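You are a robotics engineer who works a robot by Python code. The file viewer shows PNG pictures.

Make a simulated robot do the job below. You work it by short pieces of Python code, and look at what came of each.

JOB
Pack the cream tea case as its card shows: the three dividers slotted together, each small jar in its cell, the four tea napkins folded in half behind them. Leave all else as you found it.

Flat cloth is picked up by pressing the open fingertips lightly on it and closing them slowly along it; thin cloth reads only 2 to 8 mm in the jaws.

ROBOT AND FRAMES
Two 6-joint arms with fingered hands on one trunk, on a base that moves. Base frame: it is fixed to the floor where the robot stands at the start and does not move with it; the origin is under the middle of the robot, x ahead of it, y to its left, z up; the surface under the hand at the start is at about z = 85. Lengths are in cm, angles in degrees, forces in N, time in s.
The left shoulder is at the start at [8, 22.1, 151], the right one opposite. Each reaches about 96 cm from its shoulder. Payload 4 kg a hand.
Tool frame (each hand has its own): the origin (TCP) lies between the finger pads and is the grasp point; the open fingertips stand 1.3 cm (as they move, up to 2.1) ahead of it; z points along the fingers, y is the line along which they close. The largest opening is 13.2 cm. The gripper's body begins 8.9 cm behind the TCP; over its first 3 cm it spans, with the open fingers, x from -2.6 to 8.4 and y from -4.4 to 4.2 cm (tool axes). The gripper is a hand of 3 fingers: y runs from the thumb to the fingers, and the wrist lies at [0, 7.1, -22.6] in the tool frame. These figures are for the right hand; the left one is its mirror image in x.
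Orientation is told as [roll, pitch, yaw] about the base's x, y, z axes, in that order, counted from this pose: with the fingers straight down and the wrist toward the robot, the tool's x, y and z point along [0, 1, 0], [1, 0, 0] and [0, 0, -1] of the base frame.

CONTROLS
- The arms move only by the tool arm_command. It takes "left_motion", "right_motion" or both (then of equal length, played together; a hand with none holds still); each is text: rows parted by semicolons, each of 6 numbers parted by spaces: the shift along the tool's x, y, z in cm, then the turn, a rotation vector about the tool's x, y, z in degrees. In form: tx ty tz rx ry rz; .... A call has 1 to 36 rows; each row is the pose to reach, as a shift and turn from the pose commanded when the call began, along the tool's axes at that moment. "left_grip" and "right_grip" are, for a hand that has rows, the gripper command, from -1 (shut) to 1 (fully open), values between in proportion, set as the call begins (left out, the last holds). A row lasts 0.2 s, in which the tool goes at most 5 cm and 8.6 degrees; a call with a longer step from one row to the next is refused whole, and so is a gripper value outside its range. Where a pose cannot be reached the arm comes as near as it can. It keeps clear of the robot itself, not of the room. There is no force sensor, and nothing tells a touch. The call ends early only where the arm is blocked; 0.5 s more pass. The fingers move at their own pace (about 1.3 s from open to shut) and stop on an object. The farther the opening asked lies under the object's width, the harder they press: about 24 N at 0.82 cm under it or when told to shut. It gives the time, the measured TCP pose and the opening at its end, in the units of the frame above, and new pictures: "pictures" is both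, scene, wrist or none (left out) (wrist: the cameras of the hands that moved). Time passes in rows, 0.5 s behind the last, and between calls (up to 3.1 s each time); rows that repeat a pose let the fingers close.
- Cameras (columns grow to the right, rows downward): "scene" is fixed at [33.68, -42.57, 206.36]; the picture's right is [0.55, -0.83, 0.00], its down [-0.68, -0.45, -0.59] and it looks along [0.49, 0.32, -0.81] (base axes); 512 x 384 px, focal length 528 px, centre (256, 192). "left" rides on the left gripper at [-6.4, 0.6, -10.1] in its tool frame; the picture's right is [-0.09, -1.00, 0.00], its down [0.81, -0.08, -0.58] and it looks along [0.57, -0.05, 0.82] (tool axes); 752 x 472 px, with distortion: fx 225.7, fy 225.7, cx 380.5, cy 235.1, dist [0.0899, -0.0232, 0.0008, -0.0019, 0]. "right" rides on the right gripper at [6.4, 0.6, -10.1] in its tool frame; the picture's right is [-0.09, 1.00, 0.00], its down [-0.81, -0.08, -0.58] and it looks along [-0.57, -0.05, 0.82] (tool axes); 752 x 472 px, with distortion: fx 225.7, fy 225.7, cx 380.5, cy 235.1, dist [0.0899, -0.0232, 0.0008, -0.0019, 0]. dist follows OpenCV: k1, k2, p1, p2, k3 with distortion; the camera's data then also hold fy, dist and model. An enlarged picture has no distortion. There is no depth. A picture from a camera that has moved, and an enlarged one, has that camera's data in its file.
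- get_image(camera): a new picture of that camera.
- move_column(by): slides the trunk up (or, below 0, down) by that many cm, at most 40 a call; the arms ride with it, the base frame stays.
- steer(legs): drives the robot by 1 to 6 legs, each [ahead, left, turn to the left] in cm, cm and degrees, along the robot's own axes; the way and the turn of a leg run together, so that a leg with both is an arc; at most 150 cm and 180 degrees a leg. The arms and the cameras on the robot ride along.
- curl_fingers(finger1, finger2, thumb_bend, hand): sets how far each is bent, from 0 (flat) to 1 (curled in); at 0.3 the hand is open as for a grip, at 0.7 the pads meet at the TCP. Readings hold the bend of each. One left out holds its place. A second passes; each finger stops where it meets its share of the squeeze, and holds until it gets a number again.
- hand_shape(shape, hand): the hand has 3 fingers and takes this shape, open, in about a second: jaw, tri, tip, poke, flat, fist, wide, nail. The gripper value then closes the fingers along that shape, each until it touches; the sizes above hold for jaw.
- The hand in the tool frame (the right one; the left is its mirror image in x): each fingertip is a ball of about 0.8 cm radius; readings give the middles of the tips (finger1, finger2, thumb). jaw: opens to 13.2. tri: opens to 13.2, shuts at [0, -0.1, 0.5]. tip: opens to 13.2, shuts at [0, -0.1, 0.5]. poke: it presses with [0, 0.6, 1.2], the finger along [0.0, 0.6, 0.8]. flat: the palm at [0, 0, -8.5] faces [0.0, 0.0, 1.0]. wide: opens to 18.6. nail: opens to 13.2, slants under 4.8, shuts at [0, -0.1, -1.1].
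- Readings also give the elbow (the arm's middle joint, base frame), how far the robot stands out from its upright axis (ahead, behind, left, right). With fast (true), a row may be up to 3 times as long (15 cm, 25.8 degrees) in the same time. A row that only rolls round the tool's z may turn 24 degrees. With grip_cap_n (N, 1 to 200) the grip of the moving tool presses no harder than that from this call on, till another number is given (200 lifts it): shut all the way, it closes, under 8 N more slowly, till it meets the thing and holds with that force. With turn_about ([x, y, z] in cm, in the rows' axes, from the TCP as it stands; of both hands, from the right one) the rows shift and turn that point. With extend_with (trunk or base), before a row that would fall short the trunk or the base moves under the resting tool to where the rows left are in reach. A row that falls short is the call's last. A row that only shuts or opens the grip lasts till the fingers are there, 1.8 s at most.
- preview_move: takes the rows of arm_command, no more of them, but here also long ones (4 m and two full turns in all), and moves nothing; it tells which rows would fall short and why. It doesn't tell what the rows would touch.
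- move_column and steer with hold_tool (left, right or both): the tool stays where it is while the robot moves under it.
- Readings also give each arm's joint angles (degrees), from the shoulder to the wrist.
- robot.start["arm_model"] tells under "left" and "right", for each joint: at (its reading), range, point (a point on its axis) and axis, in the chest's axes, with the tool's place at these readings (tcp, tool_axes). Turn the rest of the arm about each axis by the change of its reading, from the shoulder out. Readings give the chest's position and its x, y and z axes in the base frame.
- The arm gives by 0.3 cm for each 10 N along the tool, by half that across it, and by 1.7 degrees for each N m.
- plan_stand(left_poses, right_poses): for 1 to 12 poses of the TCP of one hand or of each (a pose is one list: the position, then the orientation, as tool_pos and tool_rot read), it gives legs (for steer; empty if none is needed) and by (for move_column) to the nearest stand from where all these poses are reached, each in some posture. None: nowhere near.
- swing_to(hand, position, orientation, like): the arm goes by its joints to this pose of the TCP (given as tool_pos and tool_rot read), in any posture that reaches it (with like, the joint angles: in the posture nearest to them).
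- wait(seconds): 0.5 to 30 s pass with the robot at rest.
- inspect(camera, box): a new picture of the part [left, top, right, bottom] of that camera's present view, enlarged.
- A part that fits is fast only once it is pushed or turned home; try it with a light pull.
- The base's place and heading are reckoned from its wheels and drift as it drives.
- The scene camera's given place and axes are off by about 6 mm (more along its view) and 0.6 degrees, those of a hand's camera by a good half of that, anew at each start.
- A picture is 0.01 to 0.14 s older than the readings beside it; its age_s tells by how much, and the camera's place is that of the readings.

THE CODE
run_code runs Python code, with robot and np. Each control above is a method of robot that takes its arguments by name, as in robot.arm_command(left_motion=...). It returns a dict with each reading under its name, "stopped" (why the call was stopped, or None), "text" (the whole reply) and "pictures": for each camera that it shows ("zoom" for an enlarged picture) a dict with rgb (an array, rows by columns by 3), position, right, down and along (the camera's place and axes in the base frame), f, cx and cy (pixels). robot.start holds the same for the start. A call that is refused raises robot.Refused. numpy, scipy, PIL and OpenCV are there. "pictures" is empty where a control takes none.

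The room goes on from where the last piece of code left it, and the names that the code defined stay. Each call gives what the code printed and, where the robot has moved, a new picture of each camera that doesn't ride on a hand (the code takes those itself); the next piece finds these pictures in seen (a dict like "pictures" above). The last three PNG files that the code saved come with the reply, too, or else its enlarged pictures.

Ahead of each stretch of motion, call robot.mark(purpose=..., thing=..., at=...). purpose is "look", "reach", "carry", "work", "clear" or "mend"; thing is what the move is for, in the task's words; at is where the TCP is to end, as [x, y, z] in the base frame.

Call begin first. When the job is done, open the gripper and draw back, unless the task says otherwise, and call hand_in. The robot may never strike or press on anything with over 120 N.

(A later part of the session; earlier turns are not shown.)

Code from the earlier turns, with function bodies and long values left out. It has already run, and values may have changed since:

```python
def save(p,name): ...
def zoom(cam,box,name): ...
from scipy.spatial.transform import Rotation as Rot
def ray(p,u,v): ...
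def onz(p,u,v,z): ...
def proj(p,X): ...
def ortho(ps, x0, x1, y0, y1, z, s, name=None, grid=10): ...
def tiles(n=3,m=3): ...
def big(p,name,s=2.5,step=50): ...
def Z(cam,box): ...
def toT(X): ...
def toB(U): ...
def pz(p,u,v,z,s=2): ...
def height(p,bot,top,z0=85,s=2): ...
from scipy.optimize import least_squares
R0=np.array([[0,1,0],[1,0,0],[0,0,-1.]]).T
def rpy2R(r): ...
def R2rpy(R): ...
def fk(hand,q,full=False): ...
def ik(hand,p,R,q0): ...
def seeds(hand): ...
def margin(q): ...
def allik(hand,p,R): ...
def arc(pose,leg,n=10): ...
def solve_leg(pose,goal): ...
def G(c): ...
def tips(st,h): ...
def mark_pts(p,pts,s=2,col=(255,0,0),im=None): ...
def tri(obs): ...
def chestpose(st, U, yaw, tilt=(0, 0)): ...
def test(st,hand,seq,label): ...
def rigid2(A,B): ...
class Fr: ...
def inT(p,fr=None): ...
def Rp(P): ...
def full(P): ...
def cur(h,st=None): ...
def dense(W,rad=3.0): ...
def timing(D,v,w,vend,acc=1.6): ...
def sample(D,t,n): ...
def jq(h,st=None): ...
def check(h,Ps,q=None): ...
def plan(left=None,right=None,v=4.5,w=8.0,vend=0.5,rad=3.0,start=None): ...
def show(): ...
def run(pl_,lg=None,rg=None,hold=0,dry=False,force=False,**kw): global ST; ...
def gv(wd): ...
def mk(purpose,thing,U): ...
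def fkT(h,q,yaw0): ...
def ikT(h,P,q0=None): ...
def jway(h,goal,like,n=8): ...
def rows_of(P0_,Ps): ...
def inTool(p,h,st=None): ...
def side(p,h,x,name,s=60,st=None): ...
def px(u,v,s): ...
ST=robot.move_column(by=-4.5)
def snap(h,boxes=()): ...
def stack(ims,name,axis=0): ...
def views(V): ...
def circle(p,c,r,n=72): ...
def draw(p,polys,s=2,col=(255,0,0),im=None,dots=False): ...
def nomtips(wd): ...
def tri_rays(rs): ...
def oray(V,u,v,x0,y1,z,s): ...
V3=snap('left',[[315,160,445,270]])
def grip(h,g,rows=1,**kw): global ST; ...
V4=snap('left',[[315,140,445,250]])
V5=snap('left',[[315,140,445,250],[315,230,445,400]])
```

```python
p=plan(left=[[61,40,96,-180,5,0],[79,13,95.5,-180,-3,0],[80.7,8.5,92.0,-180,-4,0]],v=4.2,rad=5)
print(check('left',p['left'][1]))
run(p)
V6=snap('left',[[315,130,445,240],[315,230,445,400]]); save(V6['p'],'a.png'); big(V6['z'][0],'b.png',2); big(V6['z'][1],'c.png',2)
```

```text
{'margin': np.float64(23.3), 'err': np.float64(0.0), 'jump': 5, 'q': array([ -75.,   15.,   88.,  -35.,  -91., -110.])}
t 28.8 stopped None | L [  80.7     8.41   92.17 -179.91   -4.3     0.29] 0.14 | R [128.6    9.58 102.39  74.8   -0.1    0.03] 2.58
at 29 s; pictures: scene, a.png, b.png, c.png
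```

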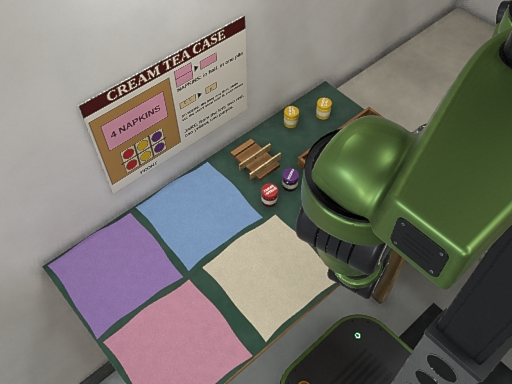

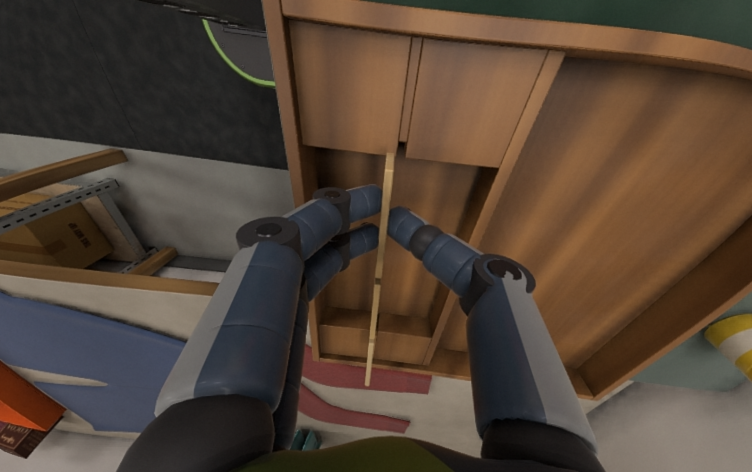

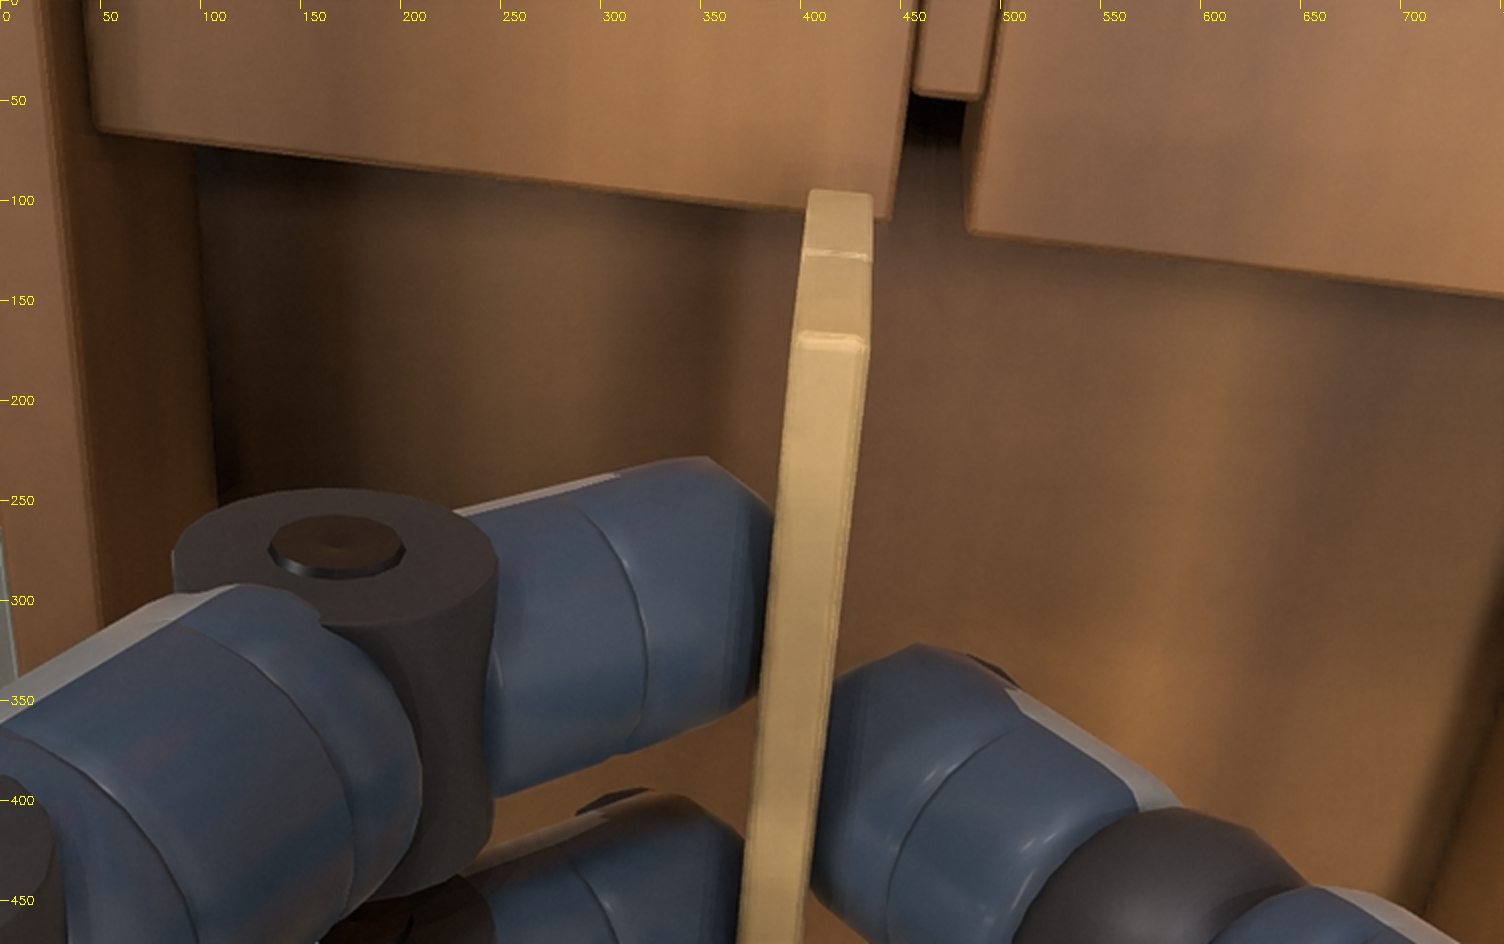

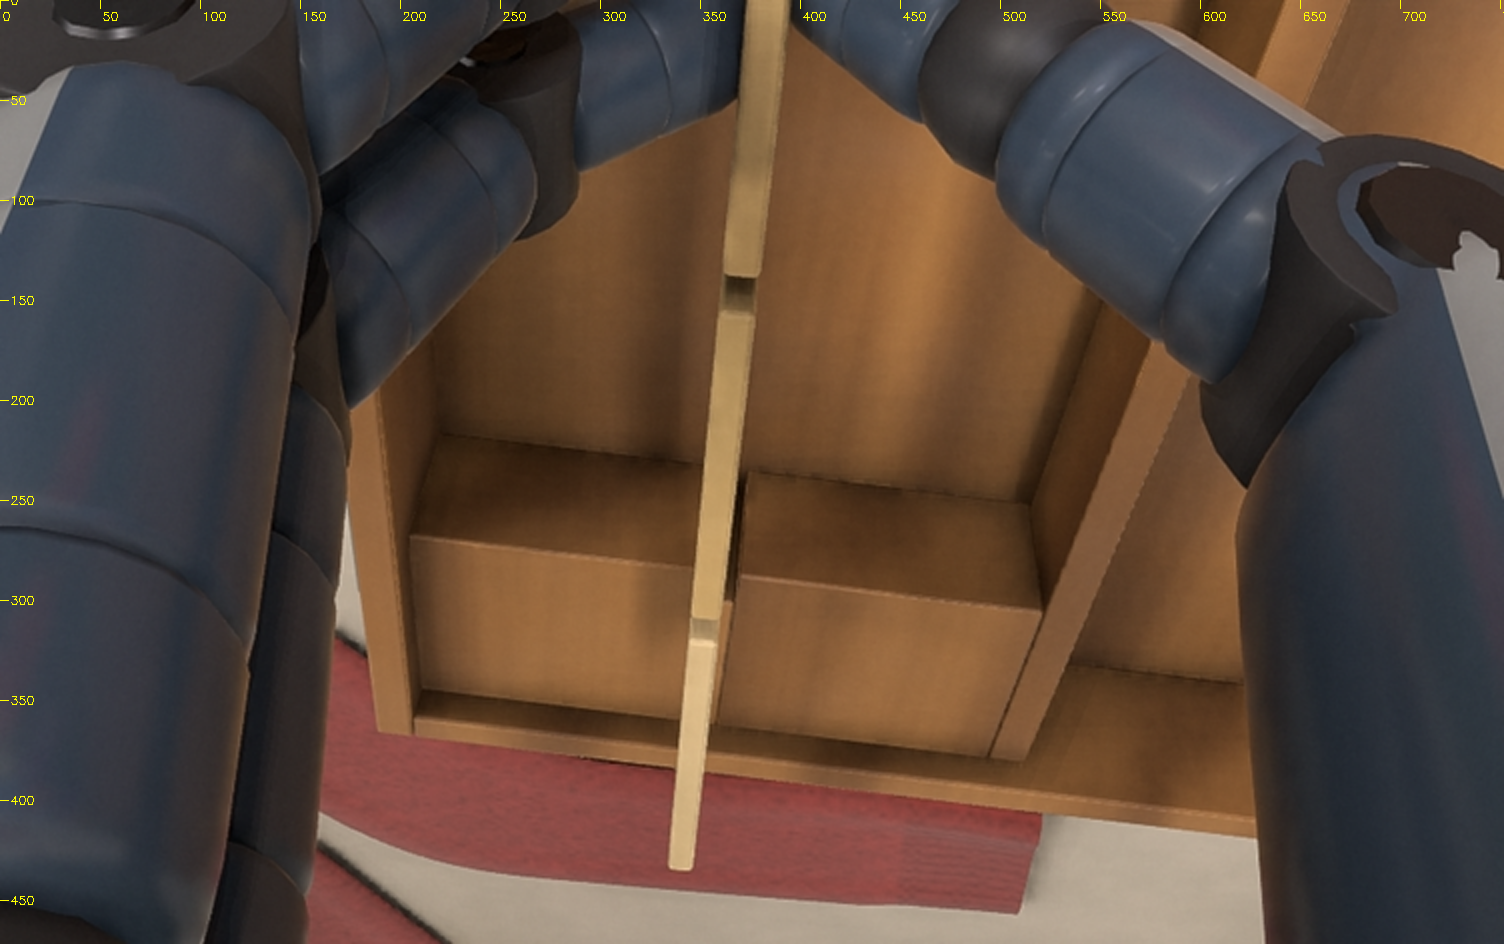

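```python
np.set_printoptions(precision=3,suppress=True,linewidth=150)
a0,a1=inT(V6['z'][0]),inT(V6['z'][1])
def case_pts(x):
    u,v,yaw,zt,a,b,h,g,e=x; R=Rot.from_euler('z',yaw,degrees=True).as_matrix(); c=np.array([u,v,zt])
    L=dict(Lf=(-a,-g,0),Lb=(-a,g,0),LF=(-a,-b,0),RF=(a,-b,0),RB=(a,b,0),RF0=(a,-b,-h),RB0=(a,b,-h),Rb=(a,g,0),Rb0=(a,g,-h),Le=(-a-e,0,0),LB=(-a,b,0))
    return {k:c+R@np.array(p) for k,p in L.items()}
ob=[(a0,'Lf',891,219),(a0,'Lb',968,235),(a0,'LF',95,131),(a0,'Le',949,99),(a1,'RF',411,536),(a1,'RB',1040,610),(a1,'RF0',440,435),(a1,'RB0',1030,505),(a1,'Rb',741,576),(a1,'Rb0',748,472)]
def res(x):
    P=case_pts(x); return np.concatenate([proj(p,P[k])-px(u,v,2) for p,k,u,v in ob]+[[(x[4]-9.1)*100]])
s=least_squares(res,[87.3,8.6,0,88,9.1,6,2.4,.3,1]); CASE=s.x; print(s.x,s.fun.round(1))
def div_pts(x,L,Hh=2.78,t=0.2):
    R=Rot.from_rotvec(x[3:6],degrees=True).as_matrix(); return np.array([x[:3]+R@np.array(p) for p in L])
def divobs(x):
    l=9.88;H=-x[6];t=x[7]
    return [(a0,(-l,-t,H),807,190),(a0,(-l,t,H),873,194),(a0,(-l,-t,0),792,340),(a0,(-l,t,0),870,346),
    (a1,(-3.38,-t,0),724,276),(a1,(-3.38,t,0),760,278),(a1,(-2.82,-t,0),720,313),(a1,(-2.82,t,0),755,316),(a1,(2.82,-t,0),692,617),(a1,(2.82,t,0),718,620),(a1,(3.38,-t,0),689,640),(a1,(3.38,t,0),715,642),(a1,(l,-t,0),668,868),(a1,(l,t,0),692,870)]
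def res2(x):
    o=divobs(x); P=div_pts(x,[k[1] for k in o]); return np.concatenate([proj(k[0],p)-px(k[2],k[3],2) for k,p in zip(o,P)])
s2=least_squares(res2,[87.3,8.4,92.5,0,0,0,2.78,.2]); print(s2.x,s2.fun.round(1))
print('bottom ends',div_pts(s2.x,[(-9.88,0,-s2.x[6]),(9.88,0,-s2.x[6])]))
print(case_pts(CASE)); print('cam',a0['position'],'tcp',cur('left'))
```

```text
[87.203  8.972 -0.203 88.047  9.1    5.933  2.277  0.276  0.872] [-0.4  2.3 -0.1 -1.   0.6 -1.5 -0.6 -0.1 -0.7 -0.9  1.1  1.4  1.2 -0.5 -0.1  0.9 -0.4 -0.4  0.7  0.  -0. ]
[87.366  8.564 92.614 -1.259 -0.552  0.8    2.908  0.194] [ 1.  -0.4 -1.1  0.5  0.4 -0.4 -0.   0.3 -0.9 -0.5 -0.3  0.3 -0.6 -0.   0.1  0.2 -0.6 -0.2  1.2 -0.3 -0.2  0.4  1.3  0.7 -0.2 -0.3 -0.2 -0.2]
bottom ends [[77.516  8.361 89.613]
 [97.273  8.639 89.801]]
{'Lf': array([78.102,  8.728, 88.047]), 'Lb': array([78.104,  9.28 , 88.047]), 'LF': array([78.082,  3.071, 88.047]), 'RF': array([96.282,  3.006, 88.047]), 'RB': array([96.324, 14.873, 88.047]), 'RF0': array([96.282,  3.006, 85.77 ]), 'RB0': array([96.324, 14.873, 85.77 ]), 'Rb': array([96.304,  9.215, 88.047]), 'Rb0': array([96.304,  9.215, 85.77 ]), 'Le': array([77.231,  9.007, 88.047]), 'LB': array([78.124, 14.937, 88.047])}
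cam [ 74.205   8.447 102.23 ] tcp [  80.697    8.413   92.17  -179.911   -4.3      0.293]
at 29 s; pictures: none, as the robot has not moved
```

```python
def toP(p,R,yaw0):
    z=R[:,2]; ax=np.cross([0,0,-1],z); s=np.linalg.norm(ax)
    rv=ax/s*np.arctan2(s,-z[2]) if s>1e-9 else np.zeros(3)
    M=Rot.from_rotvec(-rv).as_matrix()@R@R0.T; y=np.degrees(np.arctan2(M[1,0],M[0,0]))-90
    return np.r_[p,yaw0+(y-yaw0+180)%360-180,np.degrees(rv[:2])]
def retarget(h,x,c_des,R_des):
    P=cur(h); Rd=Rot.from_rotvec(x[3:6],degrees=True).as_matrix(); D=R_des@Rd.T
    return toP(np.array(c_des)+D@(P[:3]-x[:3]),D@Rp(P),P[3])
Rz=lambda a: Rot.from_euler('z',a,degrees=True).as_matrix()
DIV=s2.x.copy()
tg=retarget('left',DIV,[CASE[0],CASE[1],88.05+0.35+2.85],Rz(CASE[2])); print(tg)
run(plan(left=[tg],v=1.0))
V7=snap('left',[[315,110,445,220],[320,270,430,400]]); big(V7['z'][0],'b.png',2); big(V7['z'][1],'c.png',2)
```

```text
[  80.528    8.947   90.868 -180.89    -3.03     0.906]
t 29.7 stopped None | L [  80.554    8.996   90.89  -180.815   -2.891    0.641] 0.14 | R [128.611   9.569 102.38   74.8    -0.097   0.026] 2.58
at 30 s; pictures: scene, b.png, c.png
```

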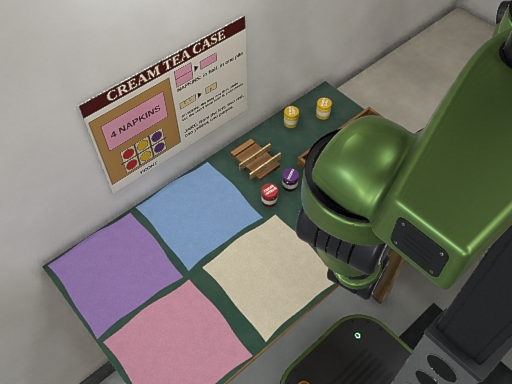

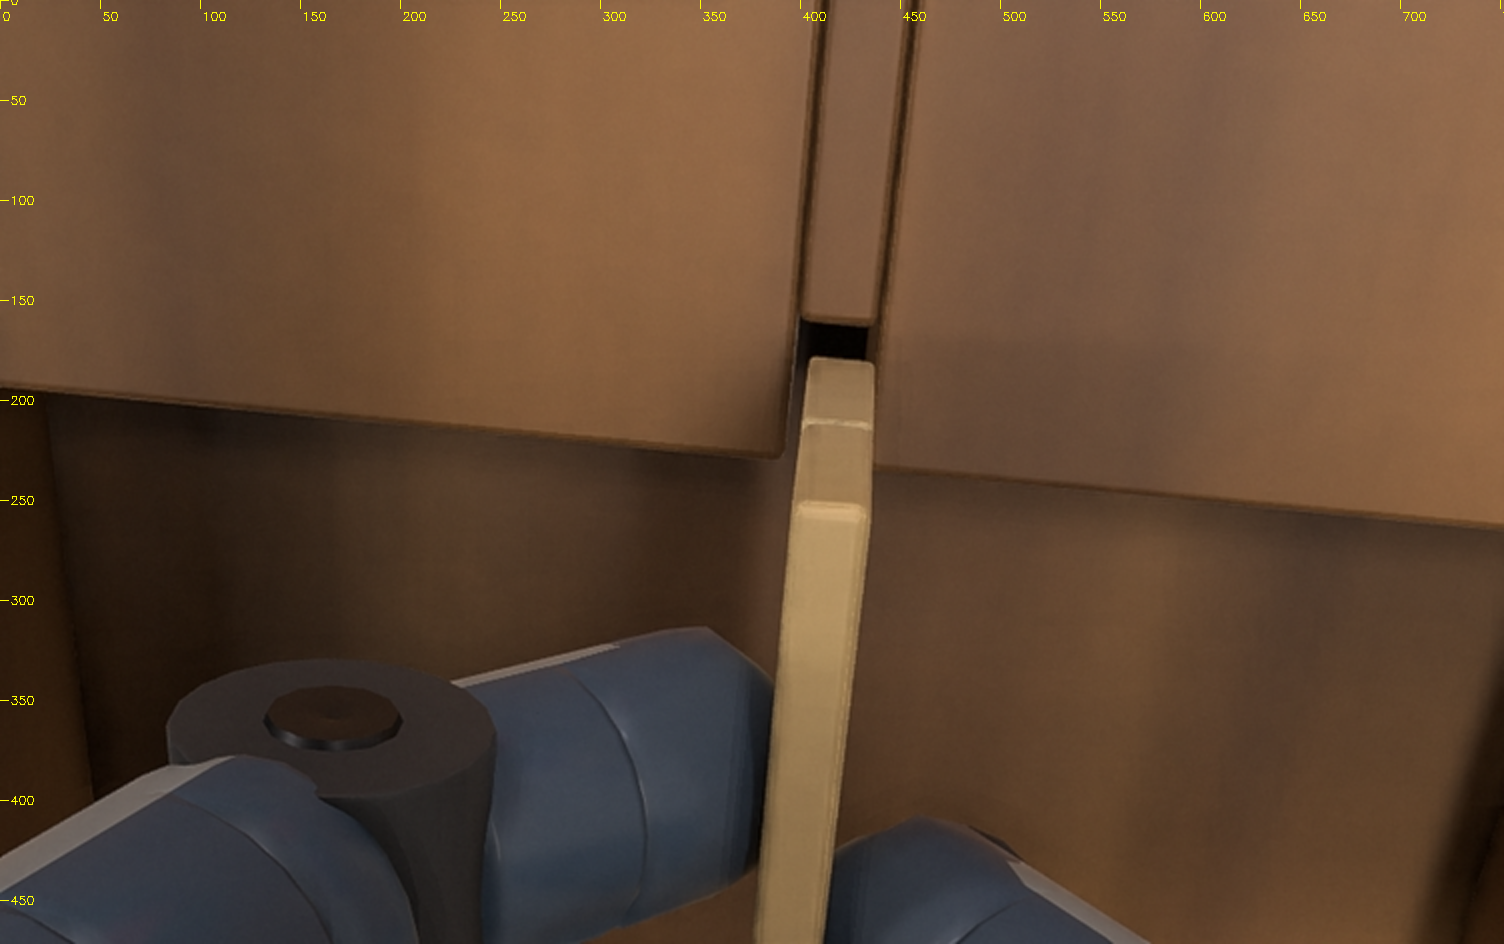

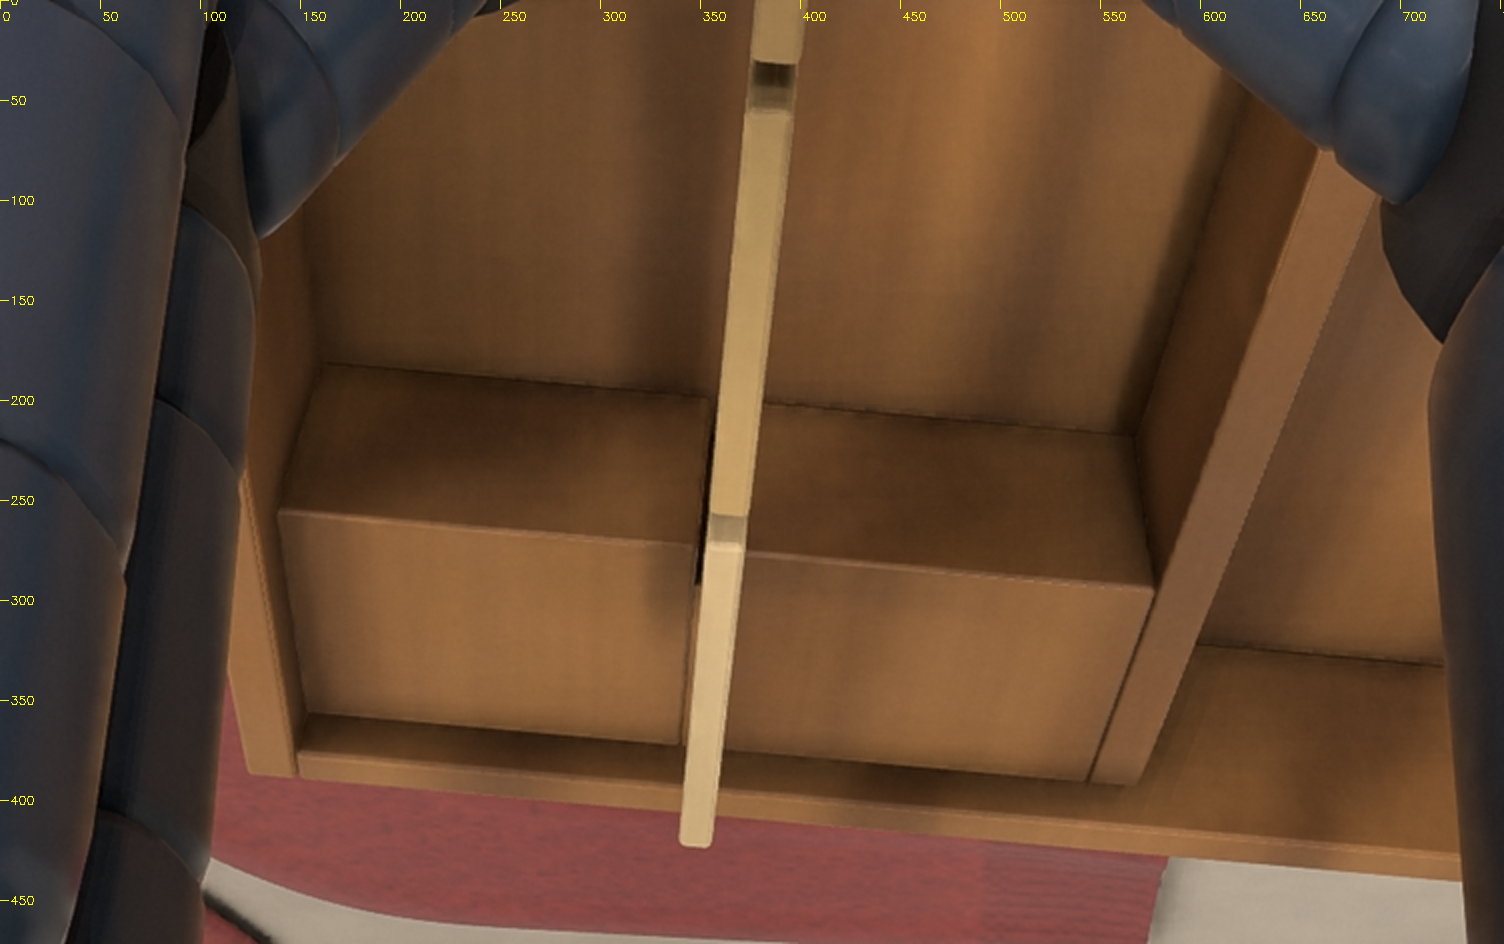

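```python
P=cur('left'); A=P+[0,-0.045,-0.2,-0.18,0,0.15]; B=A+[0,0,-0.9,0,0,0]
run({'left':(P,np.array([A,A,A+[0,0,-.3,0,0,0],A+[0,0,-.6,0,0,0],B]))})
V8=snap('left',[[315,110,445,220],[320,270,430,400]]); stack([np.vstack([V7['z'][0]['rgb'],V7['z'][1]['rgb']]),np.vstack([V8['z'][0]['rgb'],V8['z'][1]['rgb']])],'a.png',1)
```

```text
t 31.6 stopped None | L [  80.511    8.922   89.8   -181.316   -2.985    0.668] 0.12 | R [128.611   9.569 102.38   74.8    -0.097   0.026] 2.58
at 32 s; pictures: scene, a.png
```

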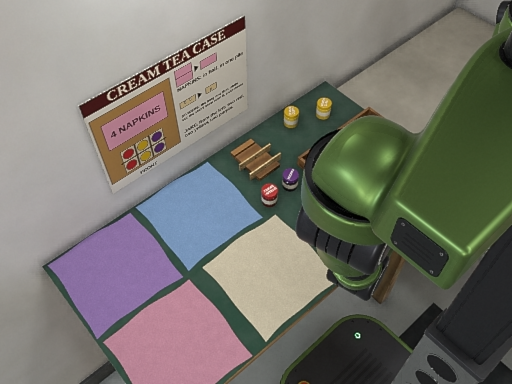

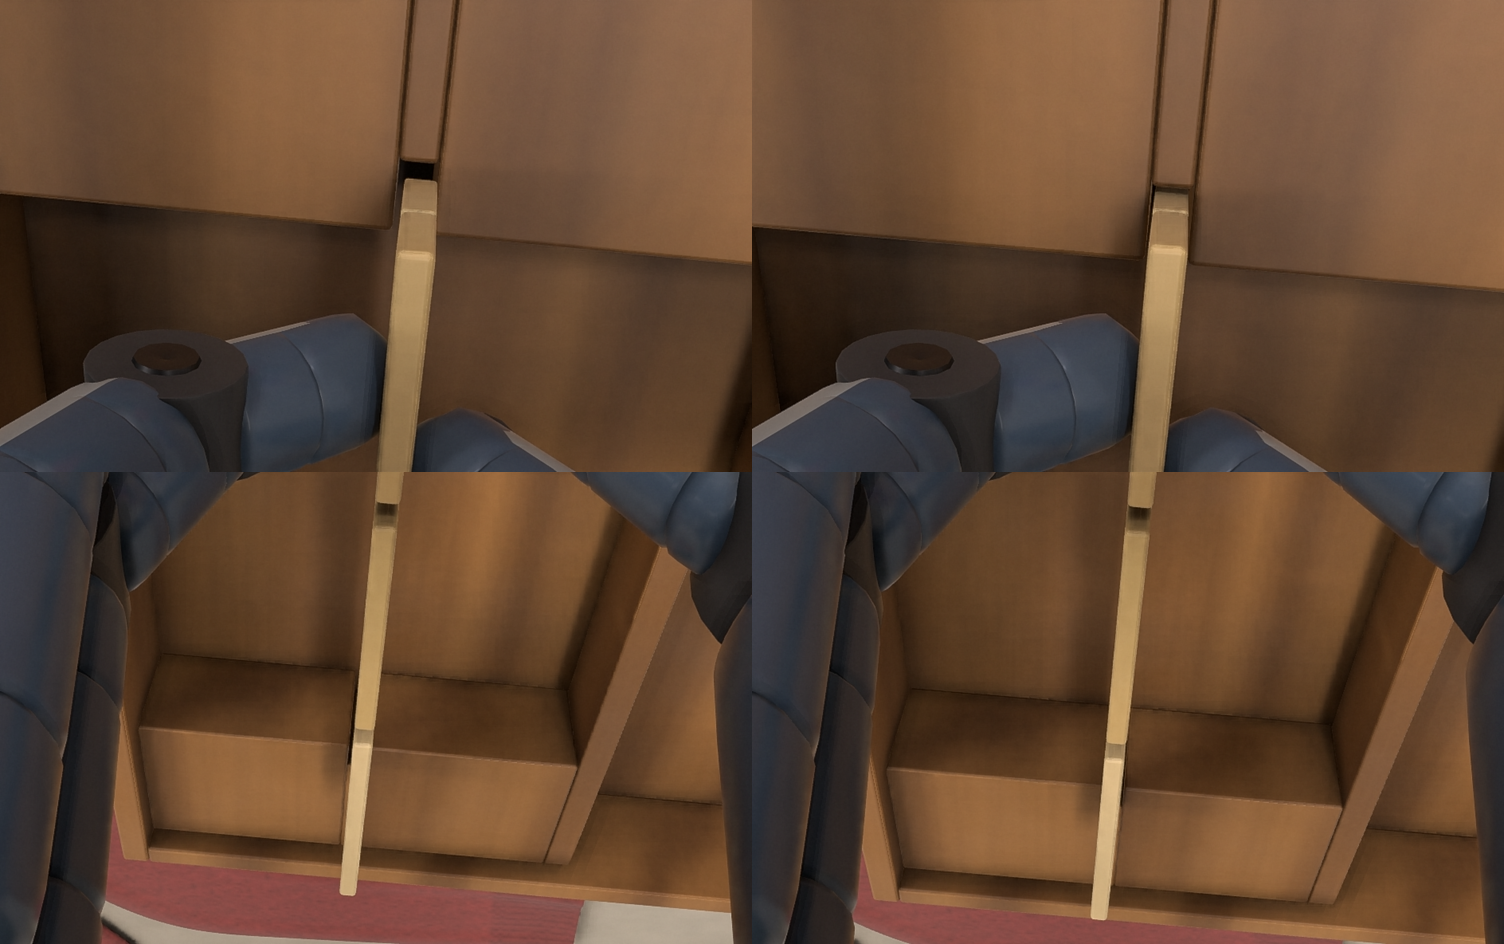

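```python
big(V8['z'][0],'b.png',2); big(V8['z'][1],'c.png',2)
```

```text
at 32 s; pictures: b.png, c.png
```

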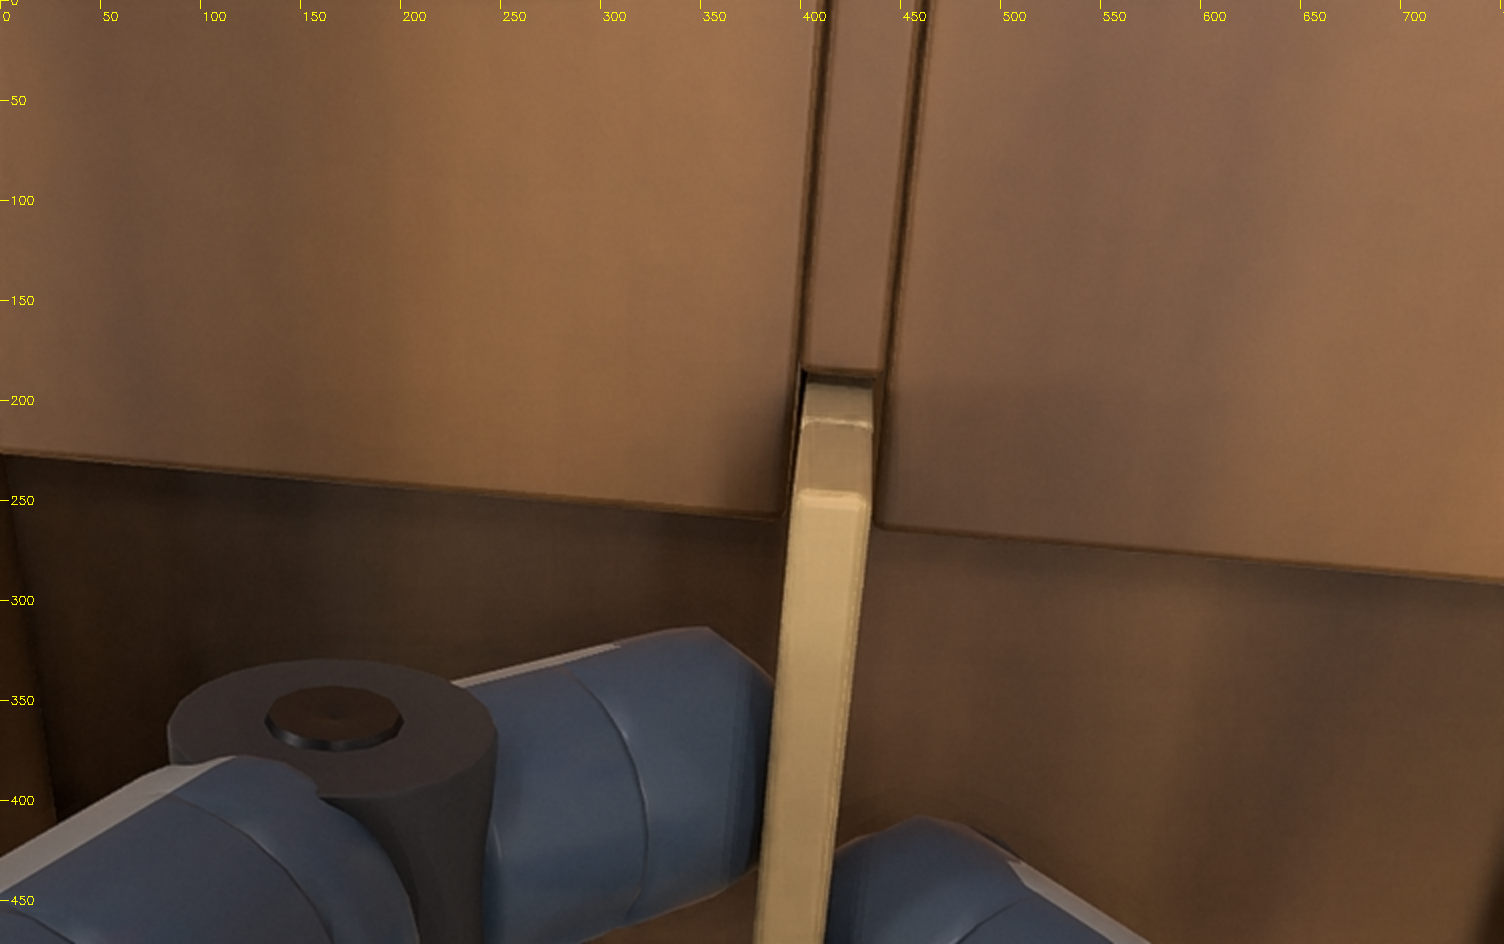

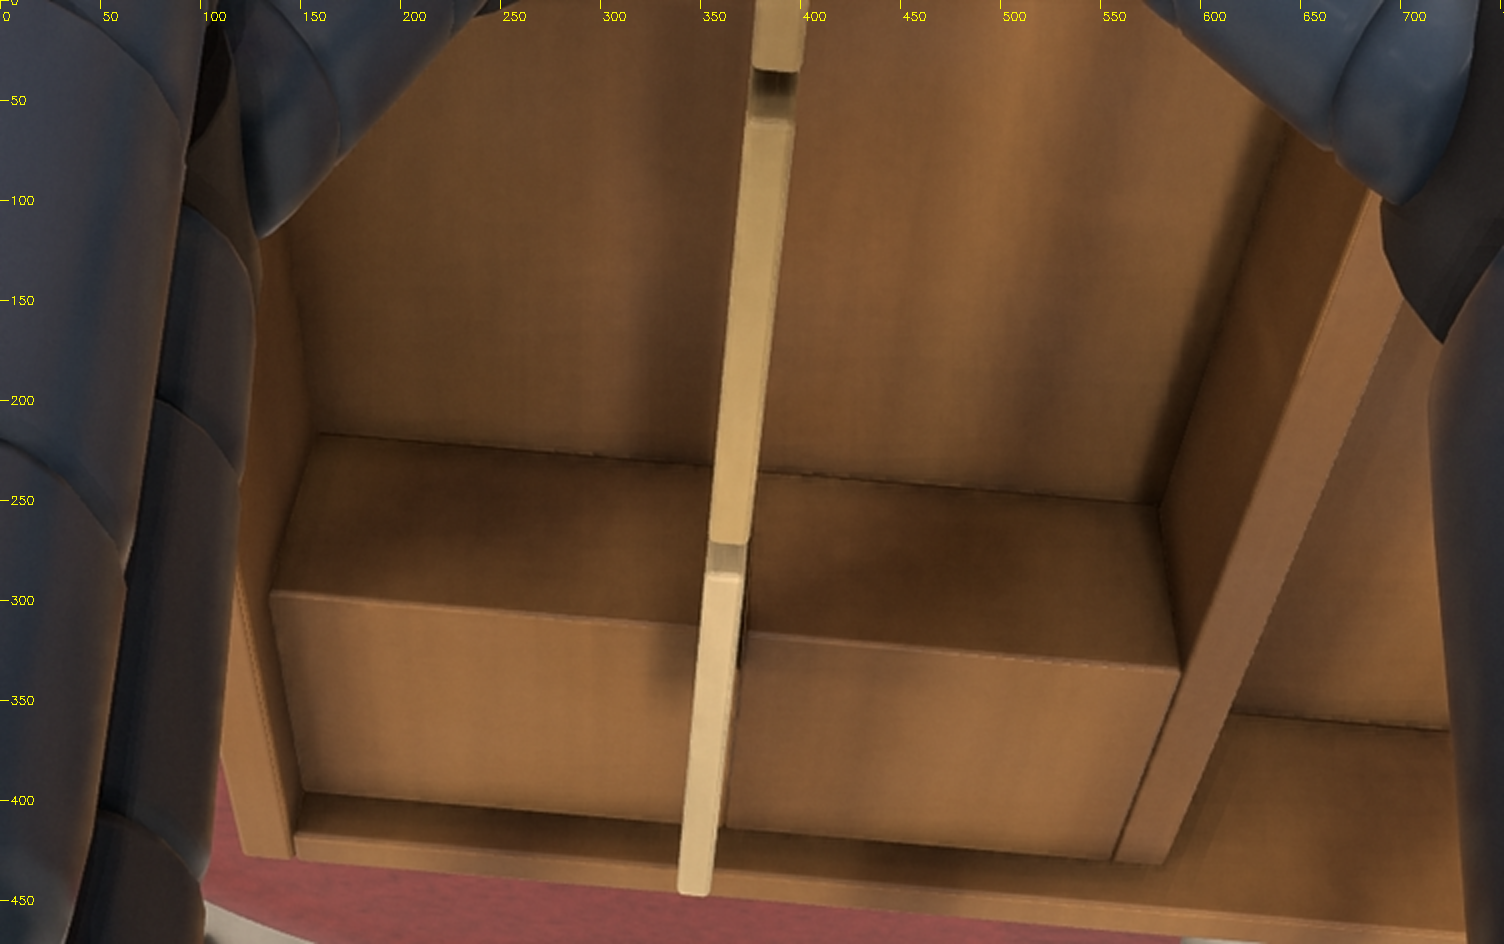

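```python
a0,a1=inT(V8['z'][0]),inT(V8['z'][1])
ob=[(a0,'Lf',785,520),(a0,'Lb',874,528),(a0,'Le',842,376),(a1,'RF',271,592),(a1,'RB',1180,669),(a1,'RF0',318,433),(a1,'RB0',1157,505),(a1,'Rb',748,631)]
def res(x):
    P=case_pts(x); return np.concatenate([proj(p,P[k])-px(u,v,2) for p,k,u,v in ob]+[[(x[4]-9.1)*100]])
s=least_squares(res,CASE); CASE8=s.x; print(s.x,s.fun.round(1))
def divobs(x):
    l=9.88;H=-x[6];t=x[7]
    return [(a0,(-l,-t,H/2),803,421),(a0,(-l,t,H/2),872,425),(a0,(-l,-t,0),793,492),(a0,(-l,t,0),870,498),
    (a1,(-3.38,-t,0),752,68),(a1,(-3.38,t,0),800,71),(a1,(-2.82,-t,0),746,120),(a1,(-2.82,t,0),795,123),(a1,(2.82,-t,0),709,541),(a1,(2.82,t,0),747,544),(a1,(3.38,-t,0),704,574),(a1,(3.38,t,0),742,577),(a1,(l,-t,0),677,893),(a1,(l,t,0),710,896)]
s2=least_squares(lambda x:np.r_[res2(x),(x[6]-2.8)*100],DIV); print(s2.x,s2.fun.round(1))
print('bottom ends',div_pts(s2.x,[(-9.88,0,-s2.x[6]),(9.88,0,-s2.x[6])]))
P_=case_pts(CASE8); print(P_['Le'],P_['Rb'])
o,d=ray(a1,*px(738,668,2)); print('far groove end',o+d*(CASE8[3]-o[2])/d[2])
```

```text
[87.197  9.007 -0.182 88.01   9.1    5.938  2.29   0.274  0.882] [-0.5 -0.  -0.2 -0.   0.4  0.  -0.  -1.3  0.   0.7  0.9 -0.6  0.5  0.7 -0.8  0.4  0. ]
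[87.116  8.935 90.456  0.339 -2.12  -0.46   2.801  0.191] [ 0.  -0.4 -0.3  0.9  0.4 -0.6  0.1  0.  -0.6 -0.4 -0.1  0.5  0.  -0.3 -0.5  0.5 -0.3 -0.3  0.3  0.1  0.7  0.   1.   0.4 -0.1 -0.2 -0.6 -0.1  0.1]
bottom ends [[77.346  9.032 87.292]
 [97.092  8.871 88.023]]
[77.215  9.038 88.01 ] [96.298  9.252 88.01 ]
far groove end [97.218  9.189 88.01 ]
at 32 s; pictures: none, as the robot has not moved
```

```python
P=cur('left'); x=s2.x
A=P+[0,0.015,0,0.32,0,0]
tg=retarget('left',x,[87.2,CASE8[1],88.01-0.75+2.8],Rz(CASE8[2])); print(P,tg)
B=tg.copy(); B[3]=A[3]; B[4]=A[4]; B[1]=A[1]
run({'left':(P,np.array([A,A,A+(B-A)/3,A+(B-A)*2/3,B]))})
V9=snap('left',[[315,110,445,220],[320,270,430,400]]); stack([np.vstack([V8['z'][0]['rgb'],V8['z'][1]['rgb']]),np.vstack([V9['z'][0]['rgb'],V9['z'][1]['rgb']])],'a.png',1)
```

```text
[  80.511    8.922   89.8   -181.316   -2.985    0.668] [  80.576    8.959   89.649 -180.984   -3.331    2.771]
t 33.2 stopped None | L [  80.679    8.915   89.54  -180.778   -3.062    2.939] 0.12 | R [128.611   9.569 102.38   74.8    -0.097   0.026] 2.58
at 33 s; pictures: scene, a.png
```

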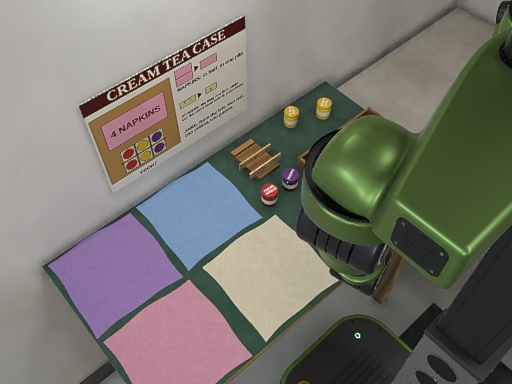

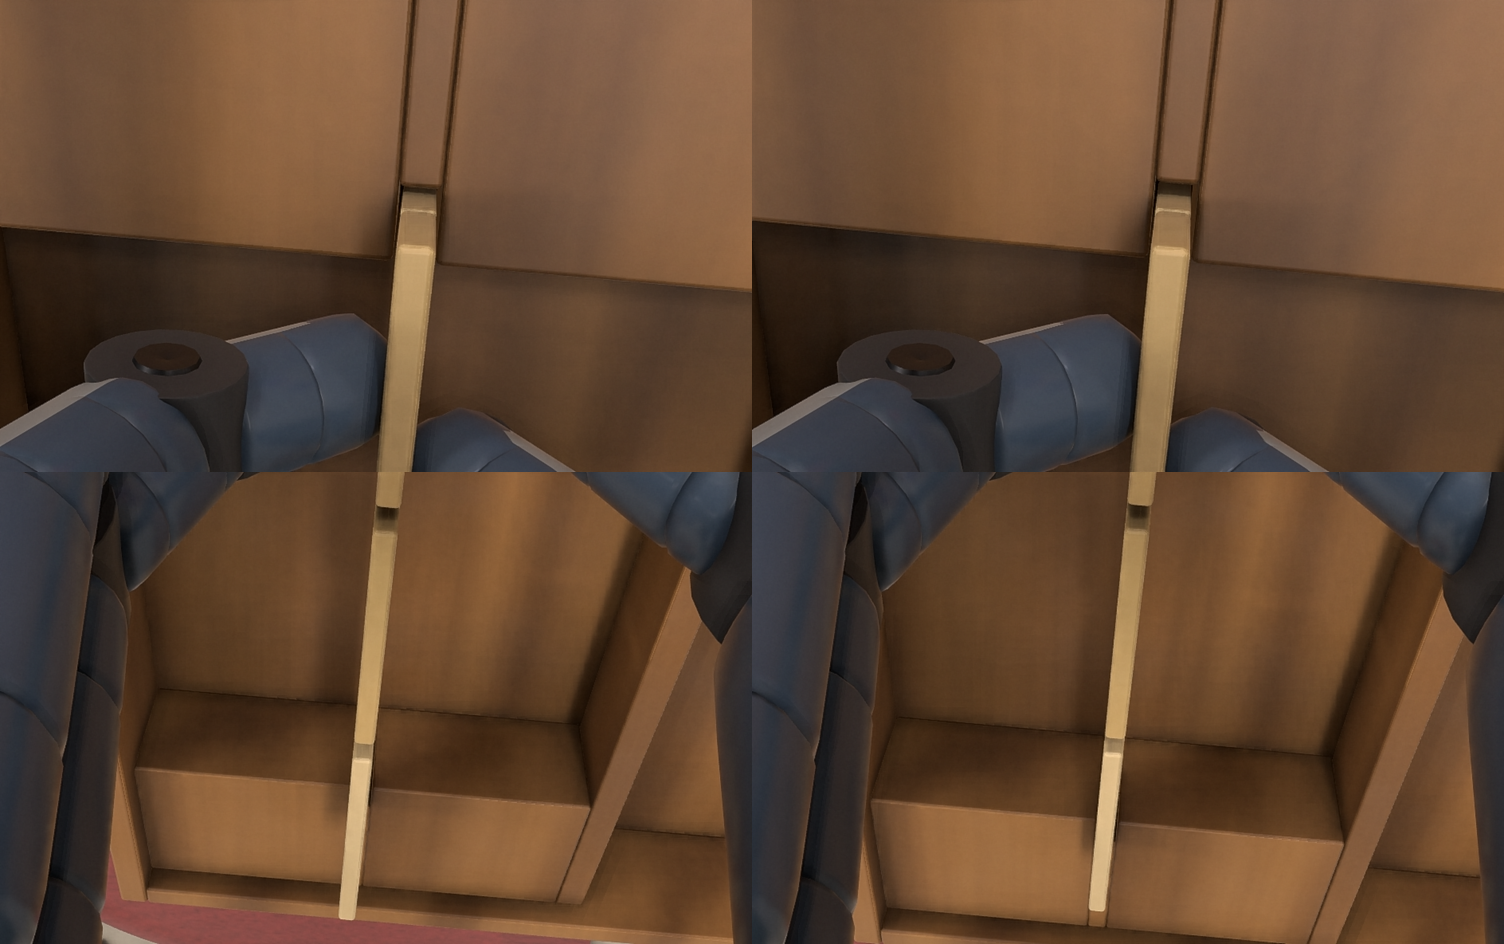

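```python
P=cur('left'); B=P+[-0.06,0.02,-1.4,0,0,-0.3]
run({'left':(P,np.array([P+(B-P)*t for t in (.25,.55,.8,1)]))})
V10=snap('left',[[315,110,445,220],[320,270,430,400]]); stack([np.vstack([V9['z'][0]['rgb'],V9['z'][1]['rgb']]),np.vstack([V10['z'][0]['rgb'],V10['z'][1]['rgb']])],'a.png',1)
```

```text
t 34.4 stopped None | L [  80.552    8.923   88.18  -180.778   -3.062    2.939] 0.12 | R [128.611   9.569 102.39   74.8    -0.097   0.026] 2.58
at 34 s; pictures: scene, a.png
```

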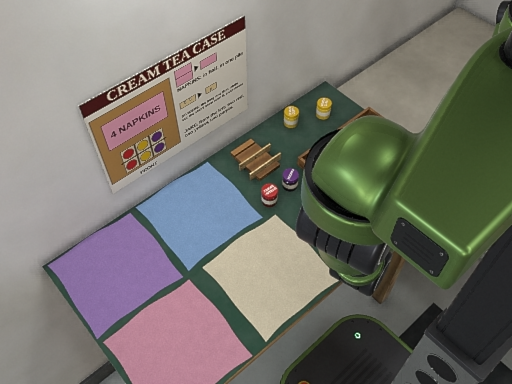

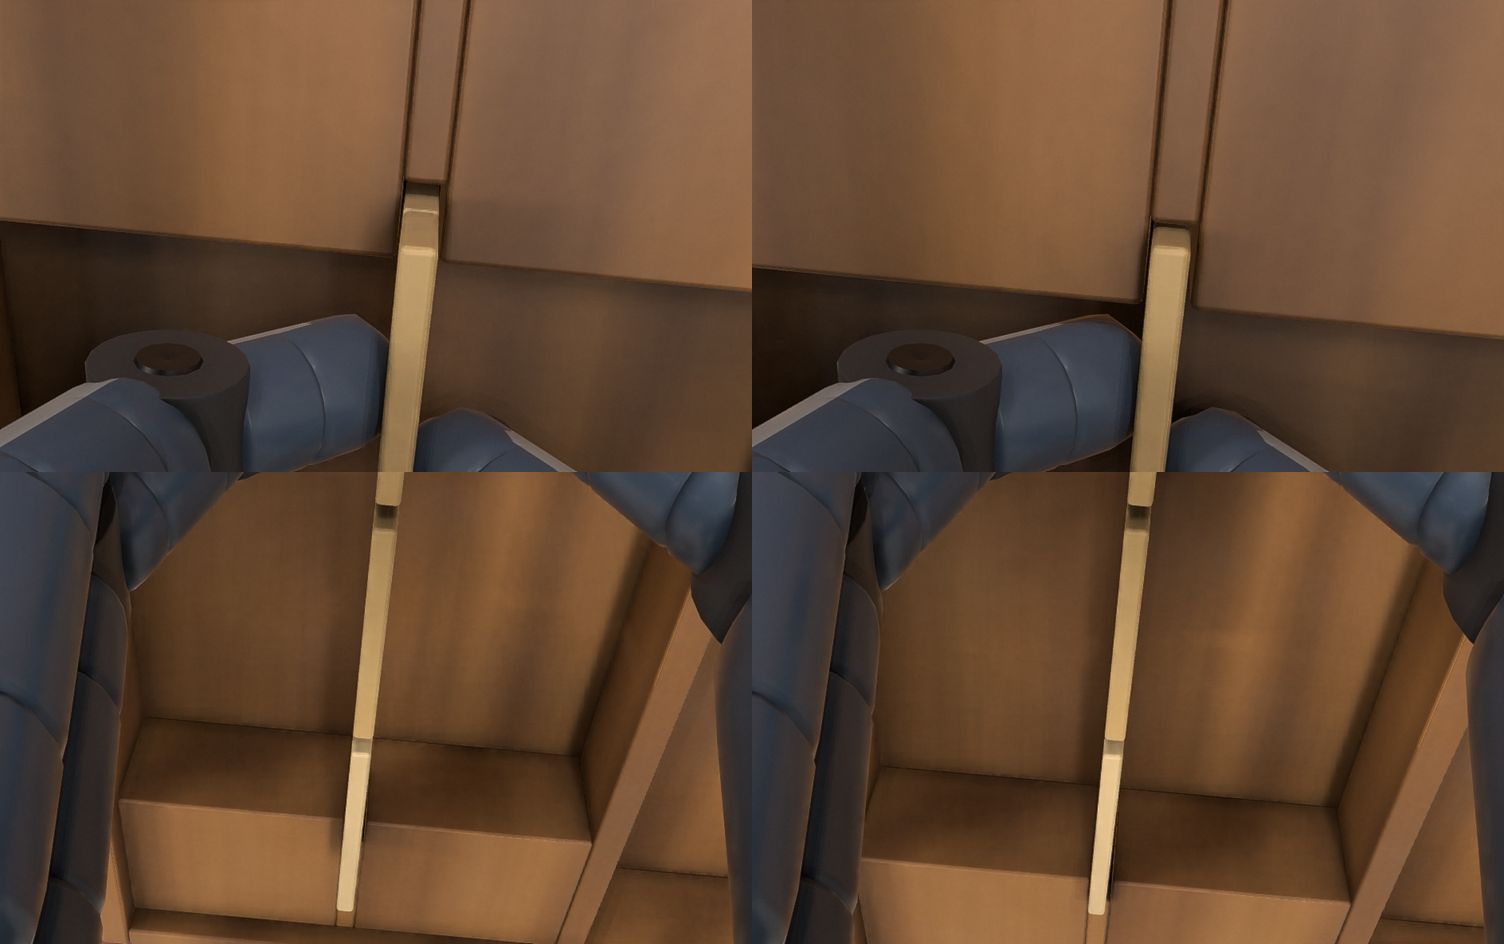

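```python
def plan(left=None,right=None,v=4.5,w=8.0,vend=0.5,rad=3.0,start=None,sync=True,delay={},lead=0):
    pl_={};n=1
    for h,W in (('left',left),('right',right)):
        if W is None: continue
        s=cur(h) if not start or h not in start else full(start[h]); D=dense([s]+list(W),rad); t=timing(D,v,w,vend); pl_[h]=(s,D,t); n=max(n,int(np.ceil(t[-1])))
    out={h:(s,np.vstack([s[None]]*(lead+delay.get(h,0))+[sample(D,t,n if sync else int(np.ceil(t[-1])))])) for h,(s,D,t) in pl_.items()}
    n=max(len(Ps) for s,Ps in out.values())
    return {h:(s,np.vstack([Ps]+[Ps[-1:]]*(n-len(Ps)))) for h,(s,Ps) in out.items()}
mk('clear','long divider',[54,9,98])
P=cur('left')
run(plan(left=[P+[0,0,3,0,0,0],[78.5,9,95.5,-180,0,0]],v=3,lead=2,rad=2),lg=gv(2.2))
V11=snap('left',[[280,80,520,230],[280,220,480,345]]); save(V11['p'],'a.png'); big(V11['z'][0],'b.png',2); big(V11['z'][1],'c.png',2)
```

```text
t 37.1 stopped None | L [  78.456    8.993   95.46  -180.101    0.199   -0.4  ] 2.23 | R [128.602   9.567 102.39   74.8    -0.097   0.026] 2.58
at 37 s; pictures: scene, a.png, b.png, c.png
```

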